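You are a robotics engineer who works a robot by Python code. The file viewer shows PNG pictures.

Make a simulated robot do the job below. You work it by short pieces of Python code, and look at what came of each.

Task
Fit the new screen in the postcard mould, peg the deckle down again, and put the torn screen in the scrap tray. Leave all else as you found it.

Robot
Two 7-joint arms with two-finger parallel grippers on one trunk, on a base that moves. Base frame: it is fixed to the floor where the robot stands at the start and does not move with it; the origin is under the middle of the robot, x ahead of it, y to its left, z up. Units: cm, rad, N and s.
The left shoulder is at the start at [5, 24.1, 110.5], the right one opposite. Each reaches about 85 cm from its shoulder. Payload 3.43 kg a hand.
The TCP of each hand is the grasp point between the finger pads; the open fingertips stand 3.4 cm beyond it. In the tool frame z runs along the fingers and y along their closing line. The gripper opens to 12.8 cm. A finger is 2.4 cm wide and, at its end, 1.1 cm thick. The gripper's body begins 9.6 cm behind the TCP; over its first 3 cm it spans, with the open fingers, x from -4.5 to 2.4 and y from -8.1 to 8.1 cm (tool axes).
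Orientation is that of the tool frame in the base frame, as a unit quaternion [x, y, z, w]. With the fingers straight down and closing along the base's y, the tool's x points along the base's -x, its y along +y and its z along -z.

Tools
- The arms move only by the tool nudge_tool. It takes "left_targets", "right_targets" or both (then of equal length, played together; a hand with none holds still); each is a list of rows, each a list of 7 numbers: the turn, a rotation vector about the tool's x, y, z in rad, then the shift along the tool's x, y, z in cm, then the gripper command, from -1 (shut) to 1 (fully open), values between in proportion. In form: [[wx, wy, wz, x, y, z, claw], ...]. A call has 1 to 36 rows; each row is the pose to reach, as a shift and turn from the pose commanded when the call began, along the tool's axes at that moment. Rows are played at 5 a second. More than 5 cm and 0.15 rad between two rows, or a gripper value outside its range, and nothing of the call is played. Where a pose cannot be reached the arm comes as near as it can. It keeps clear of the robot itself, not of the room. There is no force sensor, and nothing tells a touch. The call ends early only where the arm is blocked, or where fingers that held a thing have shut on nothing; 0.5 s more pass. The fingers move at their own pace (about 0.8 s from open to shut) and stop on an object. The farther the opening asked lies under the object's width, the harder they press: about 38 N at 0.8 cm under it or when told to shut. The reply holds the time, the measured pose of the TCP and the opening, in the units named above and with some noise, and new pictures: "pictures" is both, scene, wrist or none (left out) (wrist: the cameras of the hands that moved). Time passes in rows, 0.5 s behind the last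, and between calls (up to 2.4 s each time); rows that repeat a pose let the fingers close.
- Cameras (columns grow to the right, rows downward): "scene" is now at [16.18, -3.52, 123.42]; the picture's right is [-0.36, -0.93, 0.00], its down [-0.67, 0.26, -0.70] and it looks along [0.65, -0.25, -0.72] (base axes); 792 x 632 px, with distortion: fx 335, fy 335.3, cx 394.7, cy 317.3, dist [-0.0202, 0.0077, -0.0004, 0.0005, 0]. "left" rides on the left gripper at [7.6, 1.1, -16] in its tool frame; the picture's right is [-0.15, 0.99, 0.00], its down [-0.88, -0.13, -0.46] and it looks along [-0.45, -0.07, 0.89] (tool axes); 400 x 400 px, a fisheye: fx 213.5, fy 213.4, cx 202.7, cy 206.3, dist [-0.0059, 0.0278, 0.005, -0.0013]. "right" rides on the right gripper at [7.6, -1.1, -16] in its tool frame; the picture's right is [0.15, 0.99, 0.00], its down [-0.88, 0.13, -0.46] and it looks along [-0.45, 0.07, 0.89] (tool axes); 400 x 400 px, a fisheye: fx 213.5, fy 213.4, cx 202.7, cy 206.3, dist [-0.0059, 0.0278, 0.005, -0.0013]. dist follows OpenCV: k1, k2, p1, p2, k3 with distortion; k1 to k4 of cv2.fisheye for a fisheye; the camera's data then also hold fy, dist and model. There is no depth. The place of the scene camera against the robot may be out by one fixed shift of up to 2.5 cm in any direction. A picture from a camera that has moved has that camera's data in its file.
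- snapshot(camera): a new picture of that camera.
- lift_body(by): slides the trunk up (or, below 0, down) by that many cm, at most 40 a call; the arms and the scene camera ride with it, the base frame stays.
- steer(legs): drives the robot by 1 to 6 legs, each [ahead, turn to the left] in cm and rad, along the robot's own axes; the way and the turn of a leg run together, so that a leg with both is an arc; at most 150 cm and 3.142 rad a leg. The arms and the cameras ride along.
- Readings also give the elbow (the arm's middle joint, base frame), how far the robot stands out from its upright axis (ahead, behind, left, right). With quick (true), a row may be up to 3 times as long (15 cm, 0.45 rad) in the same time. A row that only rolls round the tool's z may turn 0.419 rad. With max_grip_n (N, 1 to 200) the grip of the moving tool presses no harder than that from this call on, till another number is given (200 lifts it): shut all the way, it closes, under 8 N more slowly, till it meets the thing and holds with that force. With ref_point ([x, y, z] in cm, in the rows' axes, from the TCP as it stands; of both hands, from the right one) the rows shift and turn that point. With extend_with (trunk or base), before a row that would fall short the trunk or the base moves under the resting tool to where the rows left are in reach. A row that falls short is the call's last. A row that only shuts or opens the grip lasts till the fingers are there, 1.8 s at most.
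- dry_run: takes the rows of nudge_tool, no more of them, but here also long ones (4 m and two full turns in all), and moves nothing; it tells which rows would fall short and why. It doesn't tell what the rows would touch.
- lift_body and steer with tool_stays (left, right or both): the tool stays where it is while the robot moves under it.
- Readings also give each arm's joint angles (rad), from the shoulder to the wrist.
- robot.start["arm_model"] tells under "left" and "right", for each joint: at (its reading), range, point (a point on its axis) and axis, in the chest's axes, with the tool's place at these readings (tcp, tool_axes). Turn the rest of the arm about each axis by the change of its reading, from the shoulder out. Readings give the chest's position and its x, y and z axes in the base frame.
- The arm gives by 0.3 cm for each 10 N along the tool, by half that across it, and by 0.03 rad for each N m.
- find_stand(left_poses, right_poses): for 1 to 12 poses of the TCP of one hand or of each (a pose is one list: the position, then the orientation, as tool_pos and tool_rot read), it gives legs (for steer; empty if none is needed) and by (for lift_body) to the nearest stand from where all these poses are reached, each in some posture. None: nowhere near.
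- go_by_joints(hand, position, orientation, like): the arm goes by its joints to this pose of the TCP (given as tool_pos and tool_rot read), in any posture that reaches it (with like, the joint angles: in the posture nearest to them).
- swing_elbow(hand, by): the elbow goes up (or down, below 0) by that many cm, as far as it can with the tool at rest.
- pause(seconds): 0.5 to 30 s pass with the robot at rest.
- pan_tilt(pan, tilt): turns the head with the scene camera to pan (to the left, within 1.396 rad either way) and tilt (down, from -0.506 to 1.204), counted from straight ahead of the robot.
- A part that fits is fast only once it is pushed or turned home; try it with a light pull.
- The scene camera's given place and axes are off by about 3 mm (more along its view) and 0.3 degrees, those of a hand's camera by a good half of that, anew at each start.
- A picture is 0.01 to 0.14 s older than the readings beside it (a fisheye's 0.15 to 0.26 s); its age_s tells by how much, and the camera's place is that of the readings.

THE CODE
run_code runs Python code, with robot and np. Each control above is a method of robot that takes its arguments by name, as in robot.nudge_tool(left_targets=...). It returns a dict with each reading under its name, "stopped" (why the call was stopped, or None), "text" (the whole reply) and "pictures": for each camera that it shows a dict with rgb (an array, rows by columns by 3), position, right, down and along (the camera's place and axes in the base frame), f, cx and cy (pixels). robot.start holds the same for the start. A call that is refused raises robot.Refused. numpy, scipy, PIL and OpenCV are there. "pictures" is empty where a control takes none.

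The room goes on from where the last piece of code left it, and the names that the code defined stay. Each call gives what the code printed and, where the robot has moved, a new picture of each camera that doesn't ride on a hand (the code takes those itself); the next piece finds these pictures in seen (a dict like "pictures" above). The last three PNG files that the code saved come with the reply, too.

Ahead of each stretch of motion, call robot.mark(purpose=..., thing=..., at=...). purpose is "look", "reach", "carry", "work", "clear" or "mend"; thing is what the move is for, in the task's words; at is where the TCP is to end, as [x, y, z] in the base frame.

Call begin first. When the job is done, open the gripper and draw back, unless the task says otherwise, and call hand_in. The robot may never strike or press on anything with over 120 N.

Request:
begin()

```text
The code runs in /workdir/runs/start0.
clock: 0.0
left_tool_pos: [43.99, 0.64, 108.64]
left_tool_rot: [0.0, 1.0, 0.0, -0.001]
left_width: 12.79
left_joint angles: [1.885, 0.141, -1.288, 1.33, 1.815, -1.951, 1.283]
left_elbow: [34.54, 26.45, 120.68]
right_tool_pos: [37.07, -48.5, 109.74]
right_tool_rot: [-0.001, 1.0, 0.0, 0.0]
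right_width: 12.81
right_joint angles: [2.232, -0.208, 1.623, 1.557, 0.925, 1.665, 1.777]
right_elbow: [29.37, -19.6, 129.39]
trunk travel left (down, up): [-27.7, 12.5]
robot x, y, heading: [0.12, 0.08, 0.005]
stands out: [48.5, 28.0, 33.2, 56.5]
chest position: [0.03, -0.04, 110.42]
chest axes: [[1.0, 0.0, 0.0], [0.0, 1.0, 0.0], [0.0, 0.0, 1.0]]
head pan, tilt: [-0.365, 0.798]
at 0 s; pictures: scene
```

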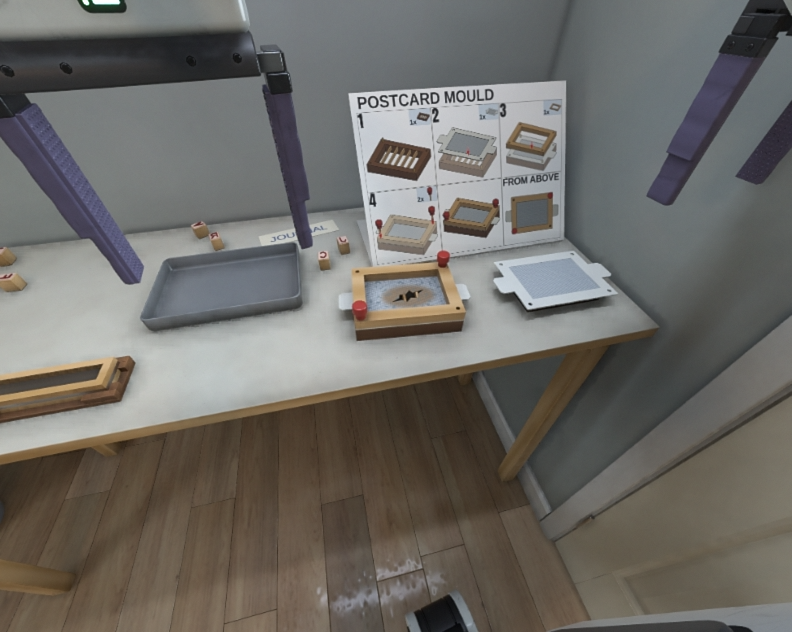

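```python
from PIL import Image
import cv2, json
s=robot.start
print(s.keys())
print({k:v for k,v in s['pictures']['scene'].items() if k!='rgb'})
print(s['arm_model'])
def save(rgb,name,box=None,k=1):
    im=Image.fromarray(np.asarray(rgb).astype(np.uint8))
    if box: im=im.crop(box)
    if k!=1: im=im.resize((int(im.width*k),int(im.height*k)),Image.BICUBIC)
    im.save(name)
P0=s['pictures']['scene']
save(P0['rgb'],'a.png',(340,70,590,270),5)
save(P0['rgb'],'b.png',(320,220,640,360),4)
L=robot.snapshot(camera='left');R=robot.snapshot(camera='right')
print(L.keys())
L0=L['pictures']['left'];R0=R['pictures']['right']
save(np.hstack([L0['rgb'],R0['rgb']]),'c.png',k=2)
print({k:v for k,v in L0.items() if k!='rgb'})
print({k:v for k,v in R0.items() if k!='rgb'})
```

```text
dict_keys(['stopped', 'text', 'clock', 'left_tool_pos', 'left_tool_rot', 'left_width', 'left_joint angles', 'left_elbow', 'right_tool_pos', 'right_tool_rot', 'right_width', 'right_joint angles', 'right_elbow', 'trunk travel left (down, up)', 'robot x, y, heading', 'stands out', 'chest position', 'chest axes', 'head pan, tilt', 'pictures', 'arm_model'])
{'position': array([ 16.18,  -3.52, 123.42]), 'right': array([-0.3575, -0.9339,  0.    ]), 'down': array([-0.6683,  0.2558, -0.6986]), 'along': array([ 0.6524, -0.2498, -0.7156]), 'f': 335.0, 'cx': 394.7, 'cy': 317.3, 'fy': 335.3, 'dist': array([-0.0202,  0.0077, -0.0004,  0.0005,  0.    ]), 'model': 'radial', 'age_s': 0.037}
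{'left': {'at': [1.88583, 0.14102, -1.28823, 1.33012, 1.81602, -1.95163, 1.28212], 'range': [[-1.15192, 2.96706], [-0.40143, 2.56563], [-2.56563, 2.56563], [0.03491, 2.51327], [-2.86234, 2.86234], [-2.00713, 2.00713], [-3.00197, 3.00197]], 'point': [[5.0, 17.68, 0.0], [5.0, 24.12, 0.0], [13.75, 25.42, 2.85], [34.27, 26.57, 10.12], [38.62, 18.75, 14.13], [44.03, 0.6, 21.71], [44.03, 0.6, 16.21]], 'axis': [[0.0, -1.0, 0.0], [-0.3098, 0.0, 0.9508], [-0.9414, -0.1405, -0.3067], [0.3347, -0.276, -0.901], [-0.2652, 0.8899, -0.3712], [-0.9584, -0.2853, 0.0007], [0.0009, -0.0004, 1.0]], 'slides': [False, False, False, False, False, False, False], 'tcp': [44.01, 0.61, -1.89], 'tool_axes': [[-1.0, -0.0006, 0.0009], [-0.0006, 1.0, 0.0004], [-0.0009, 0.0004, -1.0]]}, 'right': {'at': [2.23245, -0.20822, 1.62228, 1.55666, 0.92468, 1.66539, 1.77657], 'range': [[-1.15192, 2.96706], [-0.40143, 2.56563], [-2.56563, 2.56563], [0.03491, 2.51327], [-2.86234, 2.86234], [-2.00713, 2.00713], [-3.00197, 3.00197]], 'point': [[5.0, -17.67, 0.0], [5.0, -24.11, 0.0], [12.18, -22.19, 5.59], [29.32, -19.66, 18.81], [32.83, -28.57, 20.92], [37.02, -48.44, 22.85], [37.02, -48.44, 17.35]], 'axis': [[0.0, -1.0, 0.0], [0.6144, 0.0, -0.789], [0.7719, 0.2068, 0.6011], [0.6052, 0.0504, -0.7945], [0.2054, -0.9741, 0.0946], [0.9785, 0.2064, 0.0005], [0.0005, 0.0, -1.0]], 'slides': [False, False, False, False, False, False, False], 'tcp': [37.03, -48.44, -0.75], 'tool_axes': [[-1.0, -0.0022, -0.0005], [-0.0022, 1.0, 0.0], [0.0005, 0.0, -1.0]]}}
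dict_keys(['stopped', 'text', 'taken', 'pictures'])
{'position': array([ 36.62,   1.79, 124.6 ]), 'right': array([1.445e-01, 9.895e-01, 2.000e-04]), 'down': array([ 0.8806, -0.1288,  0.4561]), 'along': array([ 0.4513, -0.0658, -0.89  ]), 'f': 213.5, 'cx': 202.7, 'cy': 206.3, 'fy': 213.4, 'dist': array([-0.0059,  0.0278,  0.005 , -0.0013]), 'model': 'fisheye', 'age_s': 0.228}
{'position': array([ 29.46, -49.46, 125.75]), 'right': array([-1.48e-01,  9.89e-01, -1.00e-04]), 'down': array([0.8797, 0.1317, 0.4569]), 'along': array([ 0.4518,  0.0675, -0.8895]), 'f': 213.5, 'cx': 202.7, 'cy': 206.3, 'fy': 213.4, 'dist': array([-0.0059,  0.0278,  0.005 , -0.0013]), 'model': 'fisheye', 'age_s': 0.203}
at 0 s; pictures: a.png, b.png, c.png
```

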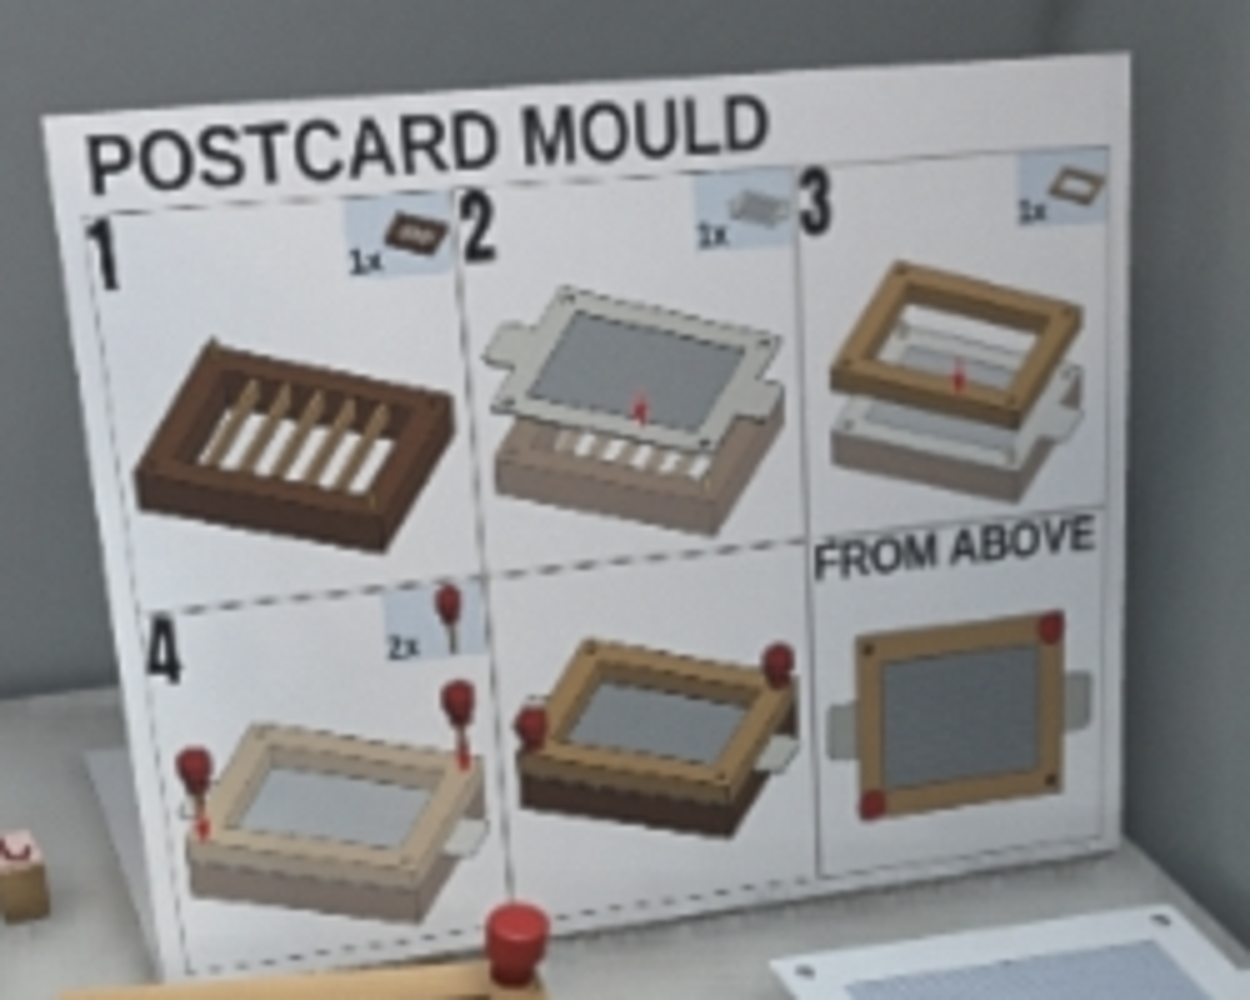

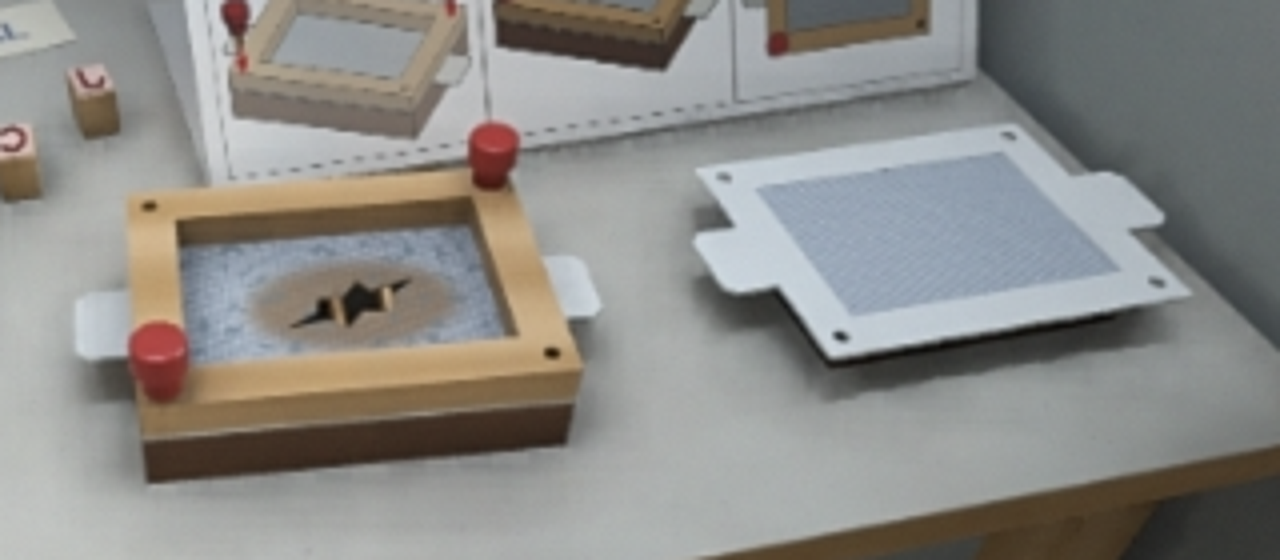

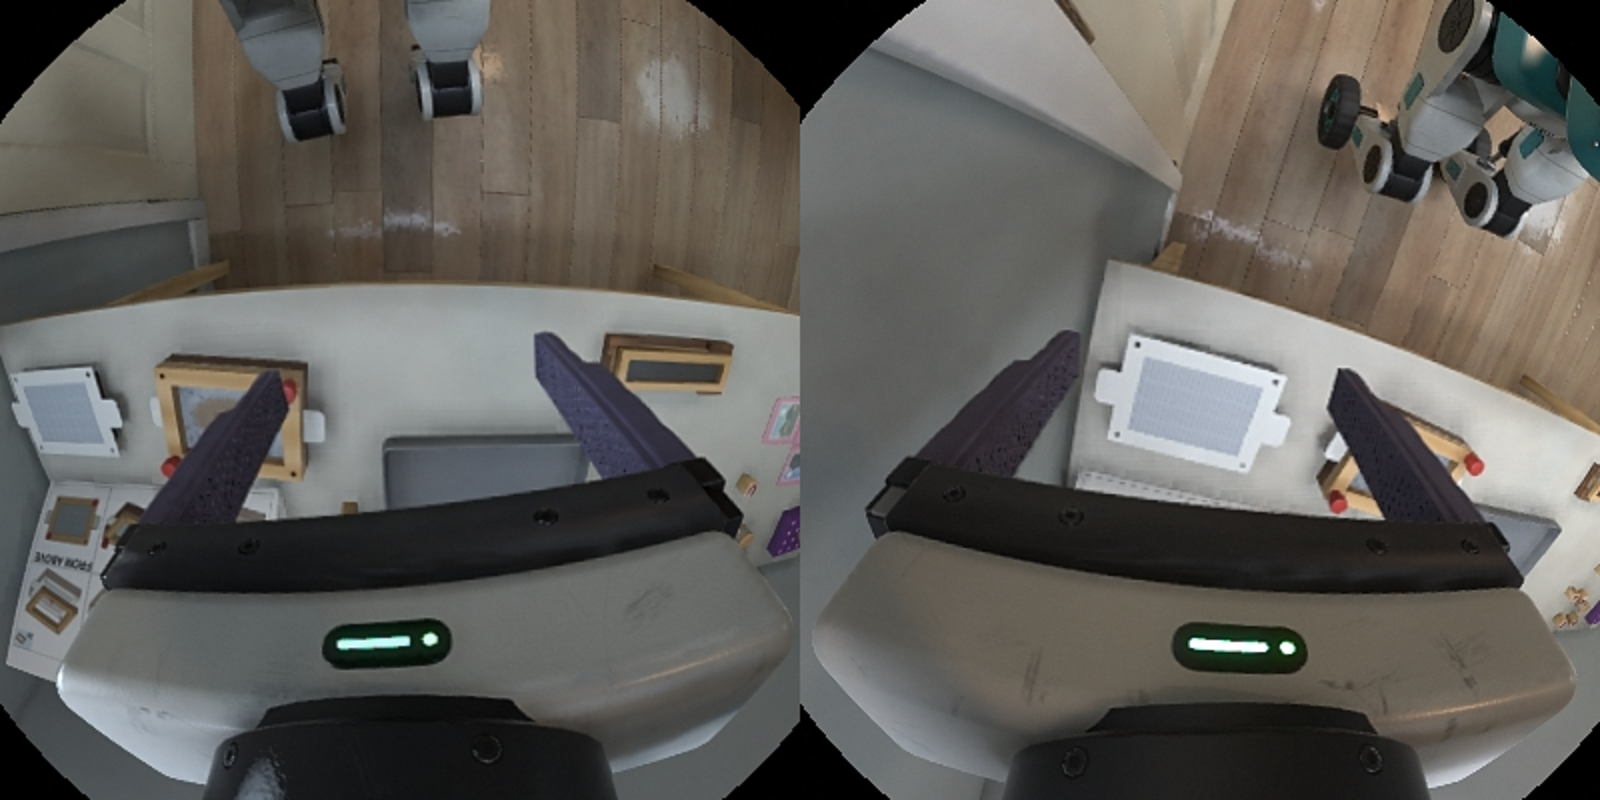

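```python
import time
from scipy.spatial.transform import Rotation as Rot
from scipy.optimize import least_squares
def KD(c):
    return np.array([[c['f'],0,c['cx']],[0,c['fy'],c['cy']],[0,0,1.]]),np.array(c['dist'],float)
def RC(c):
    M=np.array([c['right'],c['down'],c['along']],float)
    u,_,vt=np.linalg.svd(M);return u@vt
def ray(c,uv):
    K,D=KD(c);p=np.array(uv,float).reshape(-1,1,2)
    n=(cv2.fisheye.undistortPoints(p,K,D) if c['model']=='fisheye' else cv2.undistortPoints(p,K,D)).reshape(-1,2)
    d=np.c_[n,np.ones(len(n))]@RC(c);d/=np.linalg.norm(d,axis=1)[:,None]
    return d[0] if np.ndim(uv)==1 else d
def proj(c,X):
    K,D=KD(c);X=np.array(X,float);Y=(X.reshape(-1,3)-c['position'])@RC(c).T
    if c['model']=='fisheye':
        r=np.hypot(Y[:,0],Y[:,1])+1e-12;th=np.arctan2(r,Y[:,2]);td=th*(1+D[0]*th**2+D[1]*th**4+D[2]*th**6+D[3]*th**8)
        p=np.c_[K[0,0]*td*Y[:,0]/r+K[0,2],K[1,1]*td*Y[:,1]/r+K[1,2]]
    else:
        p=cv2.projectPoints(Y.reshape(-1,1,3),np.zeros(3),np.zeros(3),K,D)[0].reshape(-1,2)
    return p[0] if X.ndim==1 else p
def onz(c,uv,z):
    d=ray(c,uv);o=np.array(c['position'])
    return o+d*((z-o[2])/d[...,2:3])
def tri(obs):
    A=np.zeros((3,3));b=np.zeros(3)
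    for c,uv in obs:
        d=ray(c,uv);M=np.eye(3)-np.outer(d,d);A+=M;b+=M@c['position']
    X=np.linalg.solve(A,b)
    return X,[np.round(proj(c,X)-uv,1) for c,uv in obs]
def snap(cam,n=4):
    ps=[robot.snapshot(camera=cam)['pictures'][cam] for i in range(n)]
    c=dict(ps[-1]);c['rgb']=np.mean([p['rgb'].astype(float) for p in ps],0)
    for k in ('position','right','down','along'): c[k]=np.mean([p[k] for p in ps],0)
    return c
from PIL import ImageDraw
def zoom(c,box,k,name=None,pts=None,lines=None,grid=10,gain=1):
    rgb=np.clip(np.asarray(c['rgb'],float)*gain,0,255).astype(np.uint8)
    im=Image.fromarray(rgb).crop(box).resize(((box[2]-box[0])*k,(box[3]-box[1])*k),Image.BICUBIC)
    d=ImageDraw.Draw(im)
    f=lambda p:((p[0]-box[0]+.5)*k,(p[1]-box[1]+.5)*k)
    if grid:
        for u in range(-(-box[0]//grid)*grid,box[2],grid):
            x=f((u,0))[0];d.line([x,0,x,8],fill='yellow');d.text((x+2,8),str(u),fill='yellow')
        for v in range(-(-box[1]//grid)*grid,box[3],grid):
            y=f((0,v))[1];d.line([0,y,8,y],fill='yellow');d.text((10,y-5),str(v),fill='yellow')
    if pts is not None:
        for p in np.reshape(proj(c,pts),(-1,2)):
            x,y=f(p);d.line([x-5,y,x+5,y],fill='lime');d.line([x,y-5,x,y+5],fill='lime')
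    if lines is not None:
        for ln in lines:
            ln=np.array(ln,float)
            q=np.vstack([np.linspace(ln[i],ln[i+1],12) for i in range(len(ln)-1)])
            d.line([f(p) for p in proj(c,q)],fill='cyan')
    if name: im.save(name)
    return im
def unz(box,k,p):
    p=np.array(p,float);return p/k-.5+np.array(box[:2])
np.set_printoptions(precision=2,suppress=True,linewidth=150)
S0=snap('scene',8);L0=snap('left',8);R0=snap('right',8)
zoom(S0,(330,240,480,350),9,'a.png')
zoom(S0,(480,235,630,325),9,'b.png')
zoom(R0,(130,120,360,270),6,'c.png')
print(S0['position'],L0['position'],R0['position'])
```

```text
[ 16.18  -3.52 123.42] [ 36.62   1.79 124.6 ] [ 29.46 -49.46 125.75]
at 0 s; pictures: a.png, b.png, c.png
```

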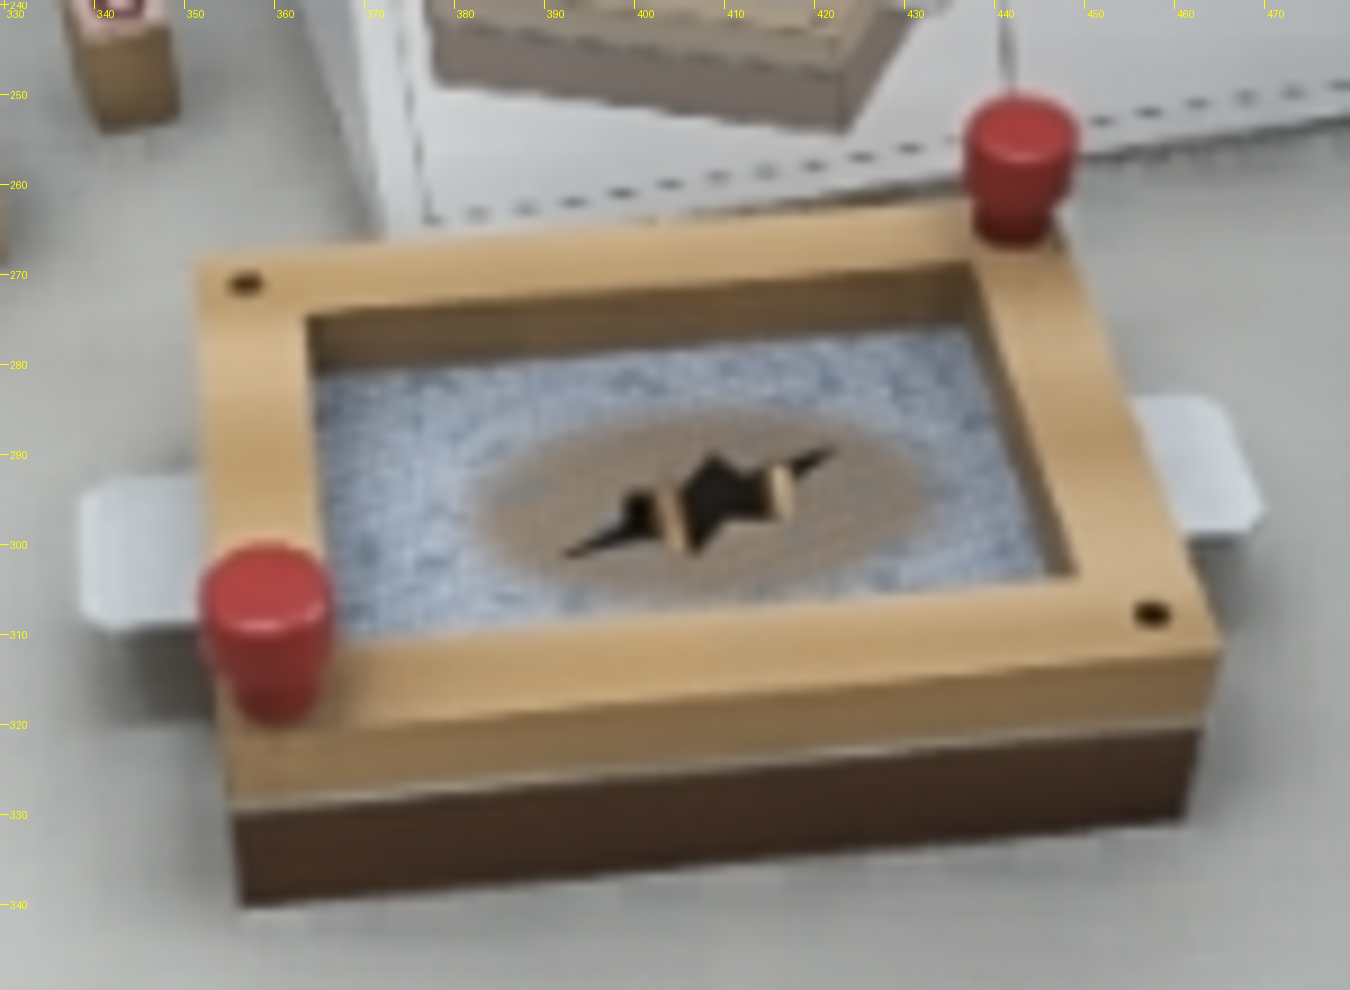

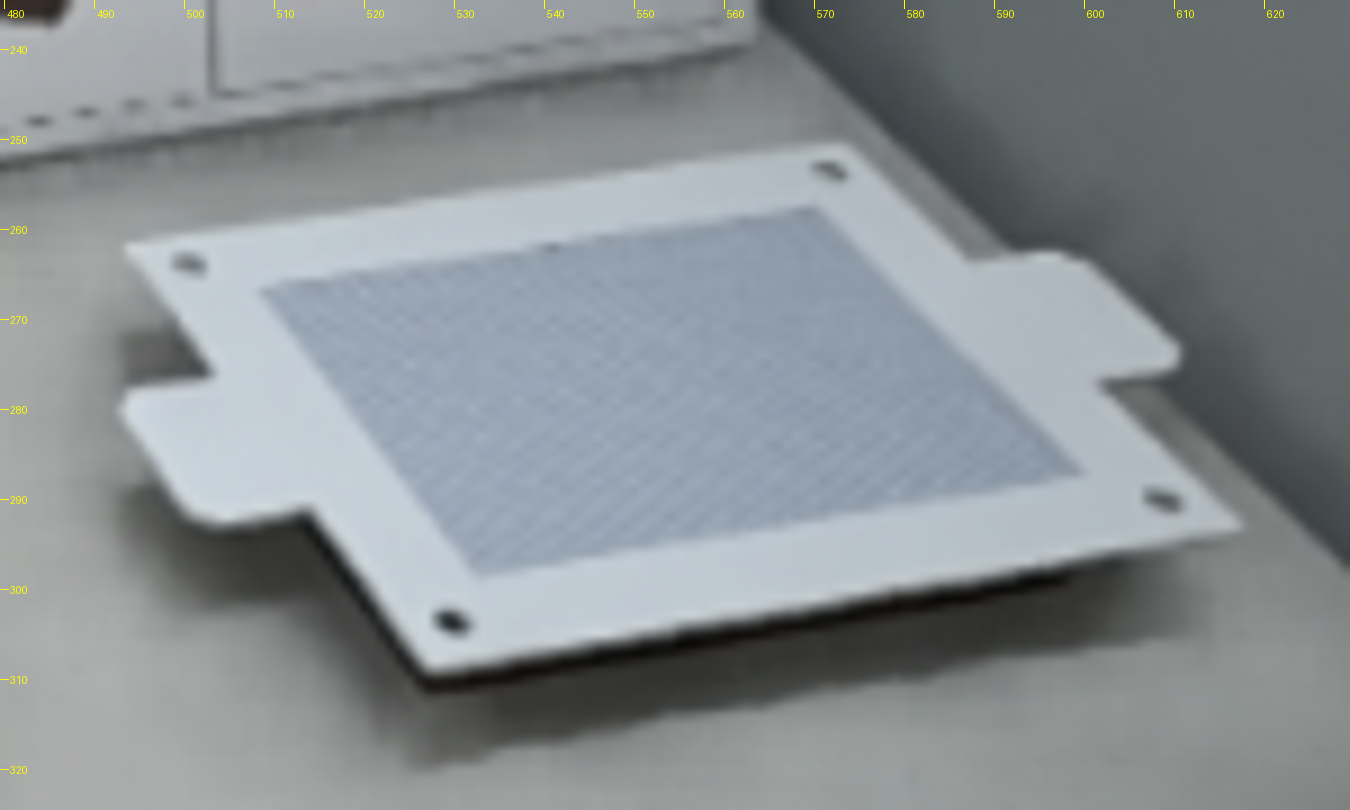

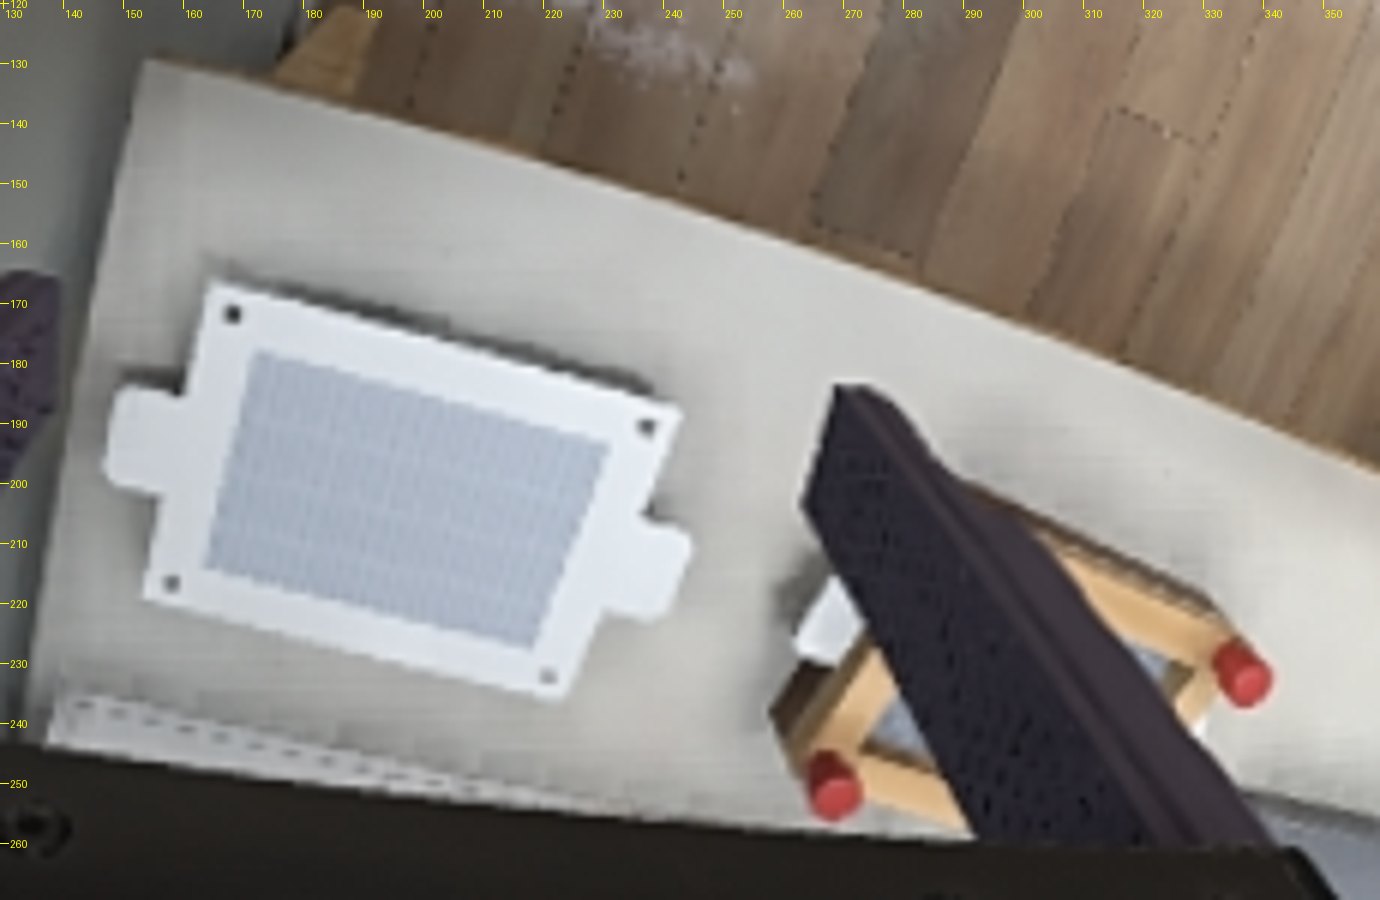

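```python
zoom(L0,(0,165,180,255),8,'a.png')
zoom(S0,(360,100,500,190),10,'b.png')
zoom(S0,(365,170,570,265),7,'c.png')
```

```text
at 0 s; pictures: a.png, b.png, c.png
```

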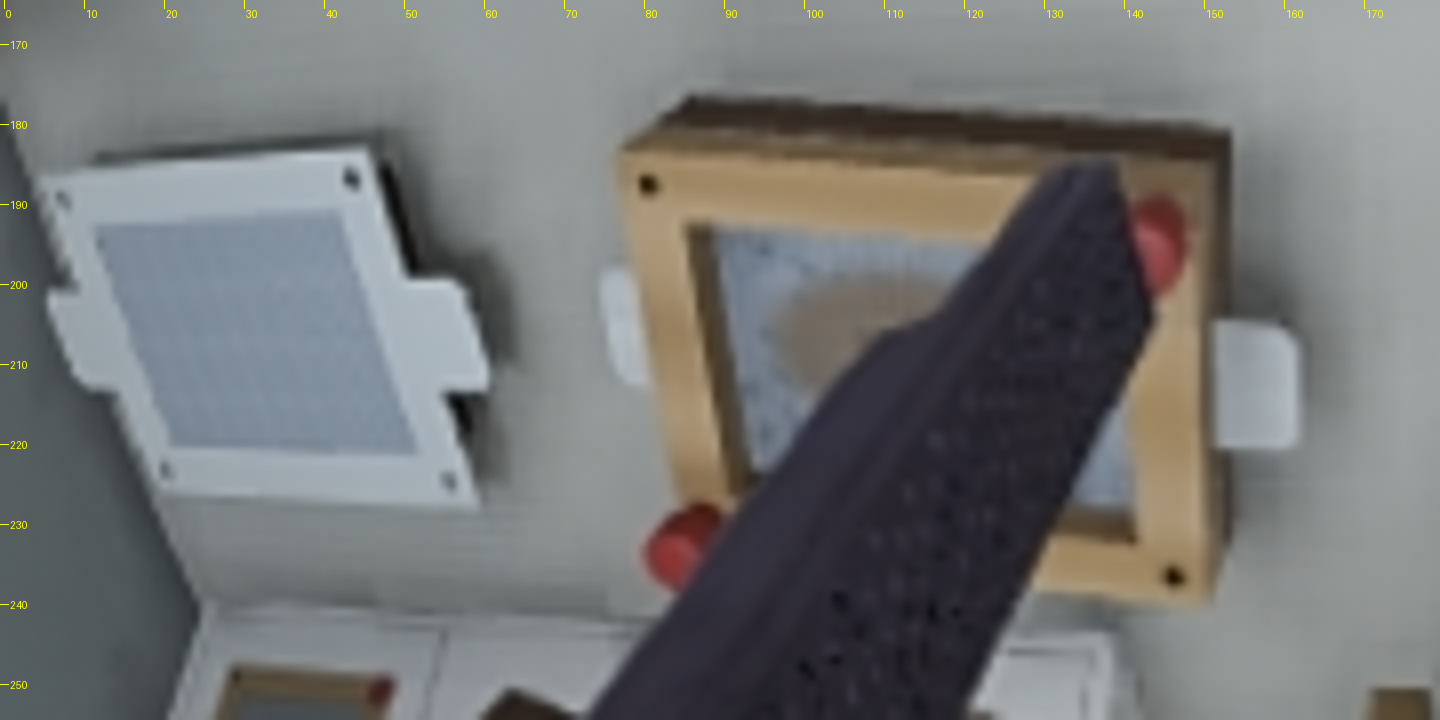

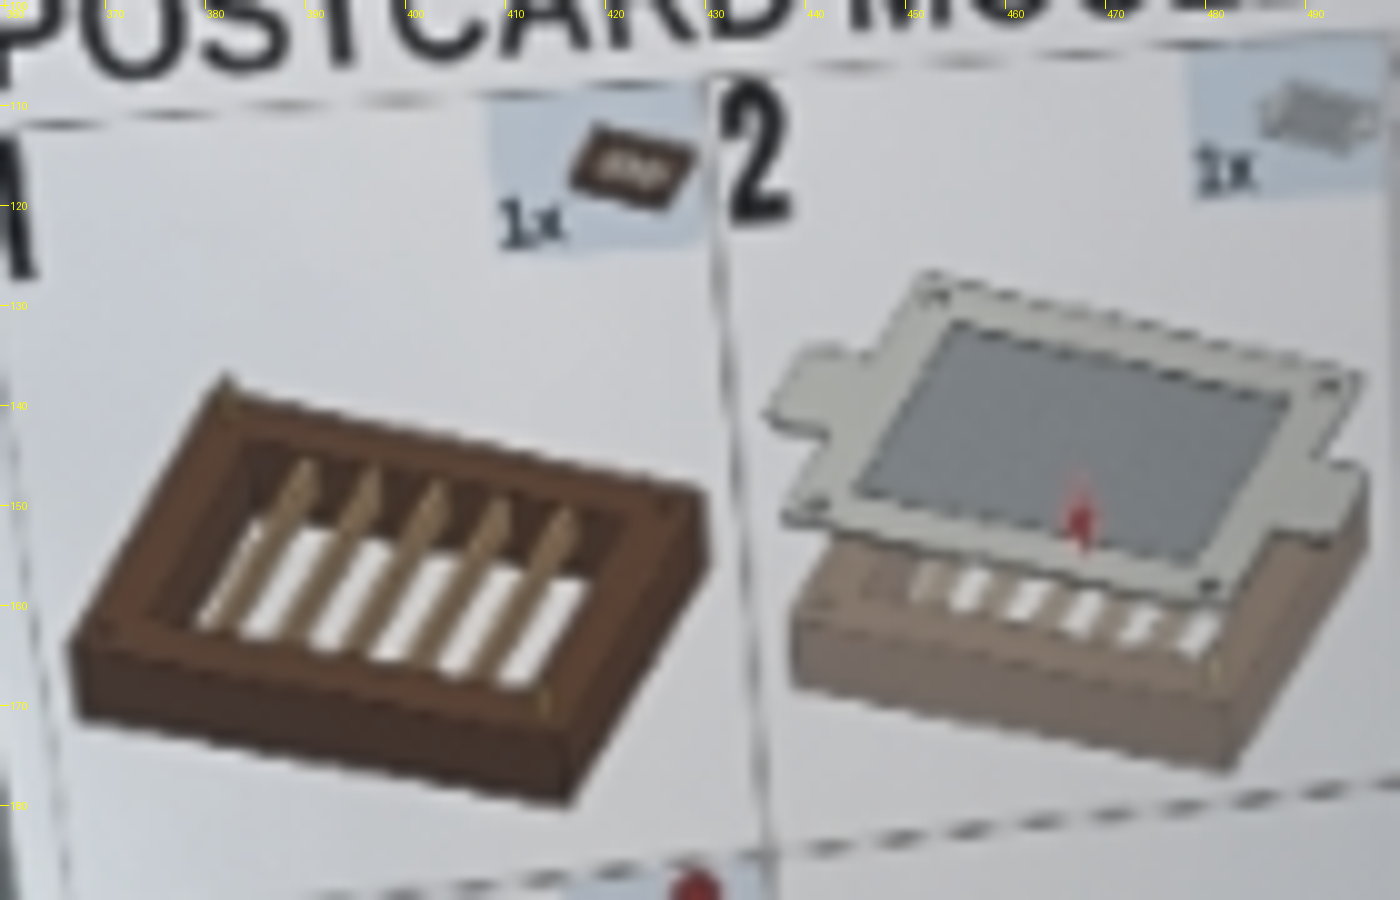

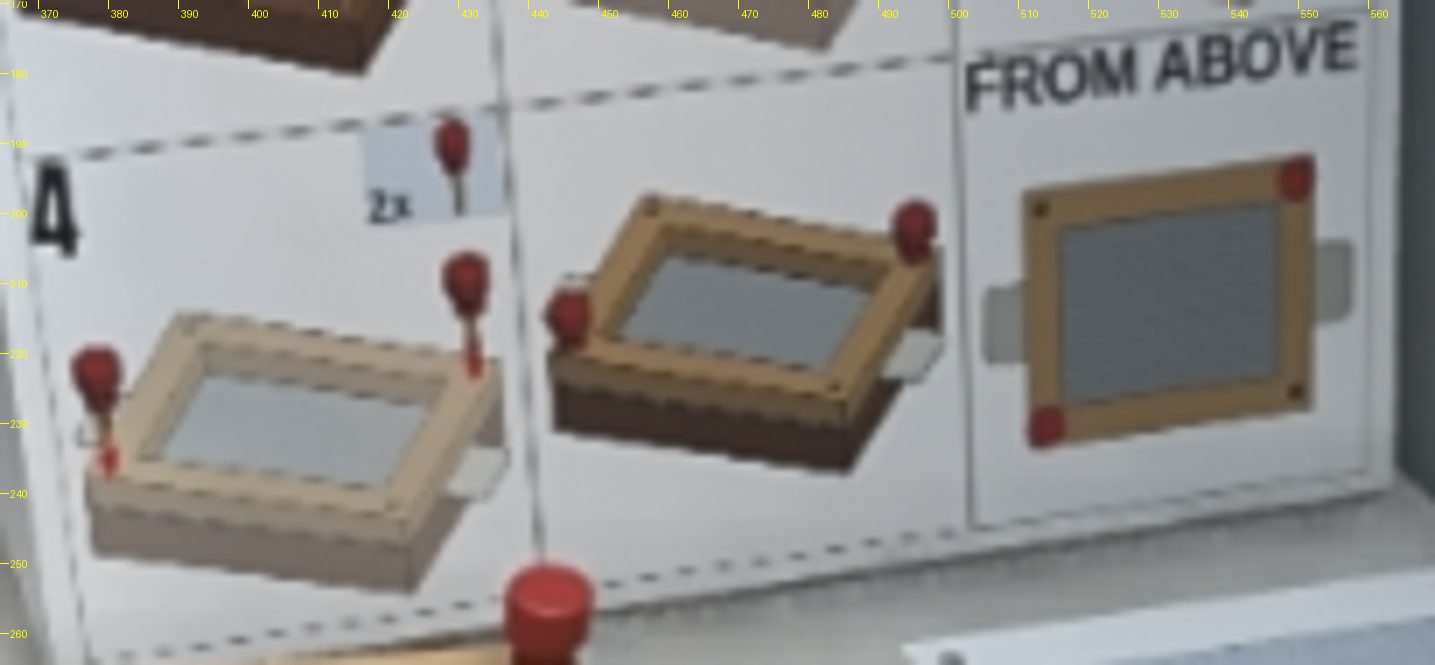

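```python
sA=lambda p:unz((330,240),9,p); sB=lambda p:unz((480,235),9,p); rC=lambda p:unz((130,120),6,p); lA=lambda p:unz((0,165),8,p)
# names: n/f near/far, l/r
obs={
'S_nl':{'S':sB((451,622)),'R':rC((647,427)),'L':lA((351,178))},
'S_nr':{'S':sB((1163,499)),'R':rC((233,314)),'L':lA((64,198))},
'S_fl':{'S':sB((189,264)),'R':rC((548,677)),'L':lA((449,481))},
'S_fr':{'S':sB((829,170)),'R':rC((171,583)),'L':lA((166,470))},
'Sc_nl':{'S':sB((428,674)),'R':rC((683,408)),'L':lA((368,146))},
'Sc_nr':{'S':sB((1246,526)),'R':rC((211,279)),'L':lA((36,176))},
'Sc_fl':{'S':sB((122,244)),'R':rC((563,700)),'L':lA((481,508))},
'Sc_fr':{'S':sB((846,143)),'R':rC((142,598)),'L':lA((160,492))},
'D_nr':{'S':sA((1152,614)),'L':lA((648,185))},
'D_fl':{'S':sA((245,284)),'L':lA((1174,576))},
'Dc_nr':{'S':sA((1224,645)),'L':lA((616,150))},
'Dc_fl':{'S':sA((195,258)),'L':lA((1210,604))},
'B_nr':{'S':sA((1184,820)),'L':lA((692,95))},
'B_nl':{'S':sA((241,909)),'L':lA((1231,128))},
'P_fr':{'S':sA((1021,130)),'R':rC((836,797)),'L':lA((672,556))},
'P_nl':{'S':sA((266,587)),'R':rC((1250,683))},
}
cams={'S':S0,'L':L0,'R':R0}
for k,o in obs.items():
    if 'L' in o and 'R' in o: print(k,tri([(cams[c],o[c]) for c in 'LR']))
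def adj(c,dp,dr):
    c=dict(c);c['position']=np.array(c['position'])+dp;M=Rot.from_rotvec(dr).as_matrix()
    for k in('right','down','along'):c[k]=M@c[k]
    return c
names=list(obs)
X0=np.array([tri([(cams[c],u) for c,u in obs[k].items()])[0] for k in names])
def res(x):
    r=[];cc={}
    for i,c in enumerate('SLR'):
        p=x[6*i:6*i+6];cc[c]=adj(cams[c],p[:3],p[3:])
        r+=list(p[:3]/(1.5 if c=='S' else .2))+list(p[3:]/(.005 if c=='S' else .003))
    X=x[18:].reshape(-1,3)
    for k,Xk in zip(names,X):
        for c,u in obs[k].items(): r+=list((proj(cc[c],Xk)-u)/.4)
    return np.array(r)
sol=least_squares(res,np.r_[np.zeros(18),X0.ravel()])
print(np.round(sol.x[:18].reshape(3,6),4).tolist(),np.sqrt(np.mean(sol.fun**2)))
X=dict(zip(names,sol.x[18:].reshape(-1,3)))
for k in names:print(k,X[k])
Sadj=sol.x[:6].copy()
S0a=adj(S0,Sadj[:3],Sadj[3:])
```

```text
S_nl (array([ 45.94, -39.54,  84.07]), [array([-0. , -0.4]), array([-0.1,  0.5])])
S_nr (array([ 43.94, -54.52,  83.9 ]), [array([-0. , -0.3]), array([-0.1,  0.4])])
S_fl (array([ 56.89, -41.04,  84.06]), [array([ 0. , -0.2]), array([-0. ,  0.2])])
S_fr (array([ 54.96, -56.06,  83.87]), [array([ 0. , -0.2]), array([-0.1,  0.2])])
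Sc_nl (array([ 45.08, -38.38,  83.96]), [array([-0. , -0.6]), array([-0.2,  0.6])])
Sc_nr (array([ 42.79, -55.38,  84.04]), [array([-0. , -0.5]), array([-0.2,  0.7])])
Sc_fl (array([ 58.03, -40.21,  83.98]), [array([ 0. , -0.4]), array([-0.1,  0.4])])
Sc_fr (array([ 55.84, -57.18,  83.84]), [array([ 0. , -0.2]), array([-0.1,  0.2])])
P_fr (array([ 58.26, -29.43,  88.18]), [array([-0. ,  0.1]), array([ 0. , -0.1])])
[[0.2176, -1.114, -1.7215, -0.0018, 0.0, 0.0033], [-0.0712, 0.0271, 0.0711, -0.0002, 0.0002, -0.0019], [0.0674, -0.0073, -0.0405, 0.0003, -0.0, -0.0001]] 0.3507640407549632
S_nl [ 45.87 -39.55  84.11]
S_nr [ 43.85 -54.45  84.1 ]
S_fl [ 56.78 -41.07  84.15]
S_fr [ 54.8  -55.99  84.1 ]
Sc_nl [ 44.99 -38.41  84.  ]
Sc_nr [ 42.7  -55.33  84.14]
Sc_fl [ 57.93 -40.23  84.06]
Sc_fr [ 55.62 -57.14  84.05]
D_nr [ 47.77 -26.99  85.72]
D_fl [ 62.03 -14.96  85.77]
Dc_nr [ 46.6  -27.7   85.77]
Dc_fl [ 63.17 -14.25  85.74]
B_nr [ 46.62 -27.65  81.34]
B_nl [ 50.62 -11.2   81.35]
P_fr [ 58.23 -29.44  88.23]
P_nl [ 51.09 -12.33  88.29]
at 0 s; pictures: none, as the robot has not moved
```

```python
ZT=81.33
def top(c,z,xr,yr,k,name=None,grid=10):
    xs=np.arange(xr[1],xr[0],-1/k);ys=np.arange(yr[1],yr[0],-1/k)
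    G=np.stack(np.meshgrid(xs,ys,indexing='ij'),-1);P=np.c_[G.reshape(-1,2),np.full(G.size//2,z)]
    p=proj(c,P).reshape(len(xs),len(ys),2).astype(np.float32)
    im=Image.fromarray(np.clip(cv2.remap(np.asarray(c['rgb'],np.float32),p[...,0],p[...,1],cv2.INTER_CUBIC),0,255).astype(np.uint8))
    d=ImageDraw.Draw(im)
    if grid:
        for x in range(int(np.ceil(xr[0]/grid))*grid,int(xr[1]),grid):
            d.line([0,(xr[1]-x)*k,im.width,(xr[1]-x)*k],fill=(255,255,0));d.text((2,(xr[1]-x)*k),str(x),fill='red')
        for y in range(int(np.ceil(yr[0]/grid))*grid,int(yr[1]),grid):
            d.line([(yr[1]-y)*k,0,(yr[1]-y)*k,im.height],fill=(255,255,0));d.text(((yr[1]-y)*k+2,2),str(y),fill='red')
    if name:im.save(name)
    return im
top(S0a,ZT,(20,100),(-75,60),10,'a.png')
top(L0,ZT,(20,110),(-70,110),8,'b.png')
zoom(S0,(120,200,380,345),5,'c.png')
print('card bottom',onz(S0a,(563,239.5),ZT),onz(S0a,(450,257),ZT),onz(S0a,(400,263.5),ZT))
print('floor wall',onz(S0a,(478,375),0),onz(S0a,(543,520),0),onz(S0a,(590,620),0),'leg',onz(S0a,(505,480),0),'wheel',onz(S0a,(440,600),8))
```

```text
card bottom [ 62.54 -61.71  81.33] [ 65.4  -35.39  81.33] [ 66.95 -25.    81.33]
floor wall [ 81.9  -68.49   0.  ] [ 25.63 -59.28  -0.  ] [  1.25 -55.85   0.  ] leg [ 40.49 -54.8    0.  ] wheel [ 19.35 -18.61   8.  ]
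at 0 s; pictures: a.png, b.png, c.png
```

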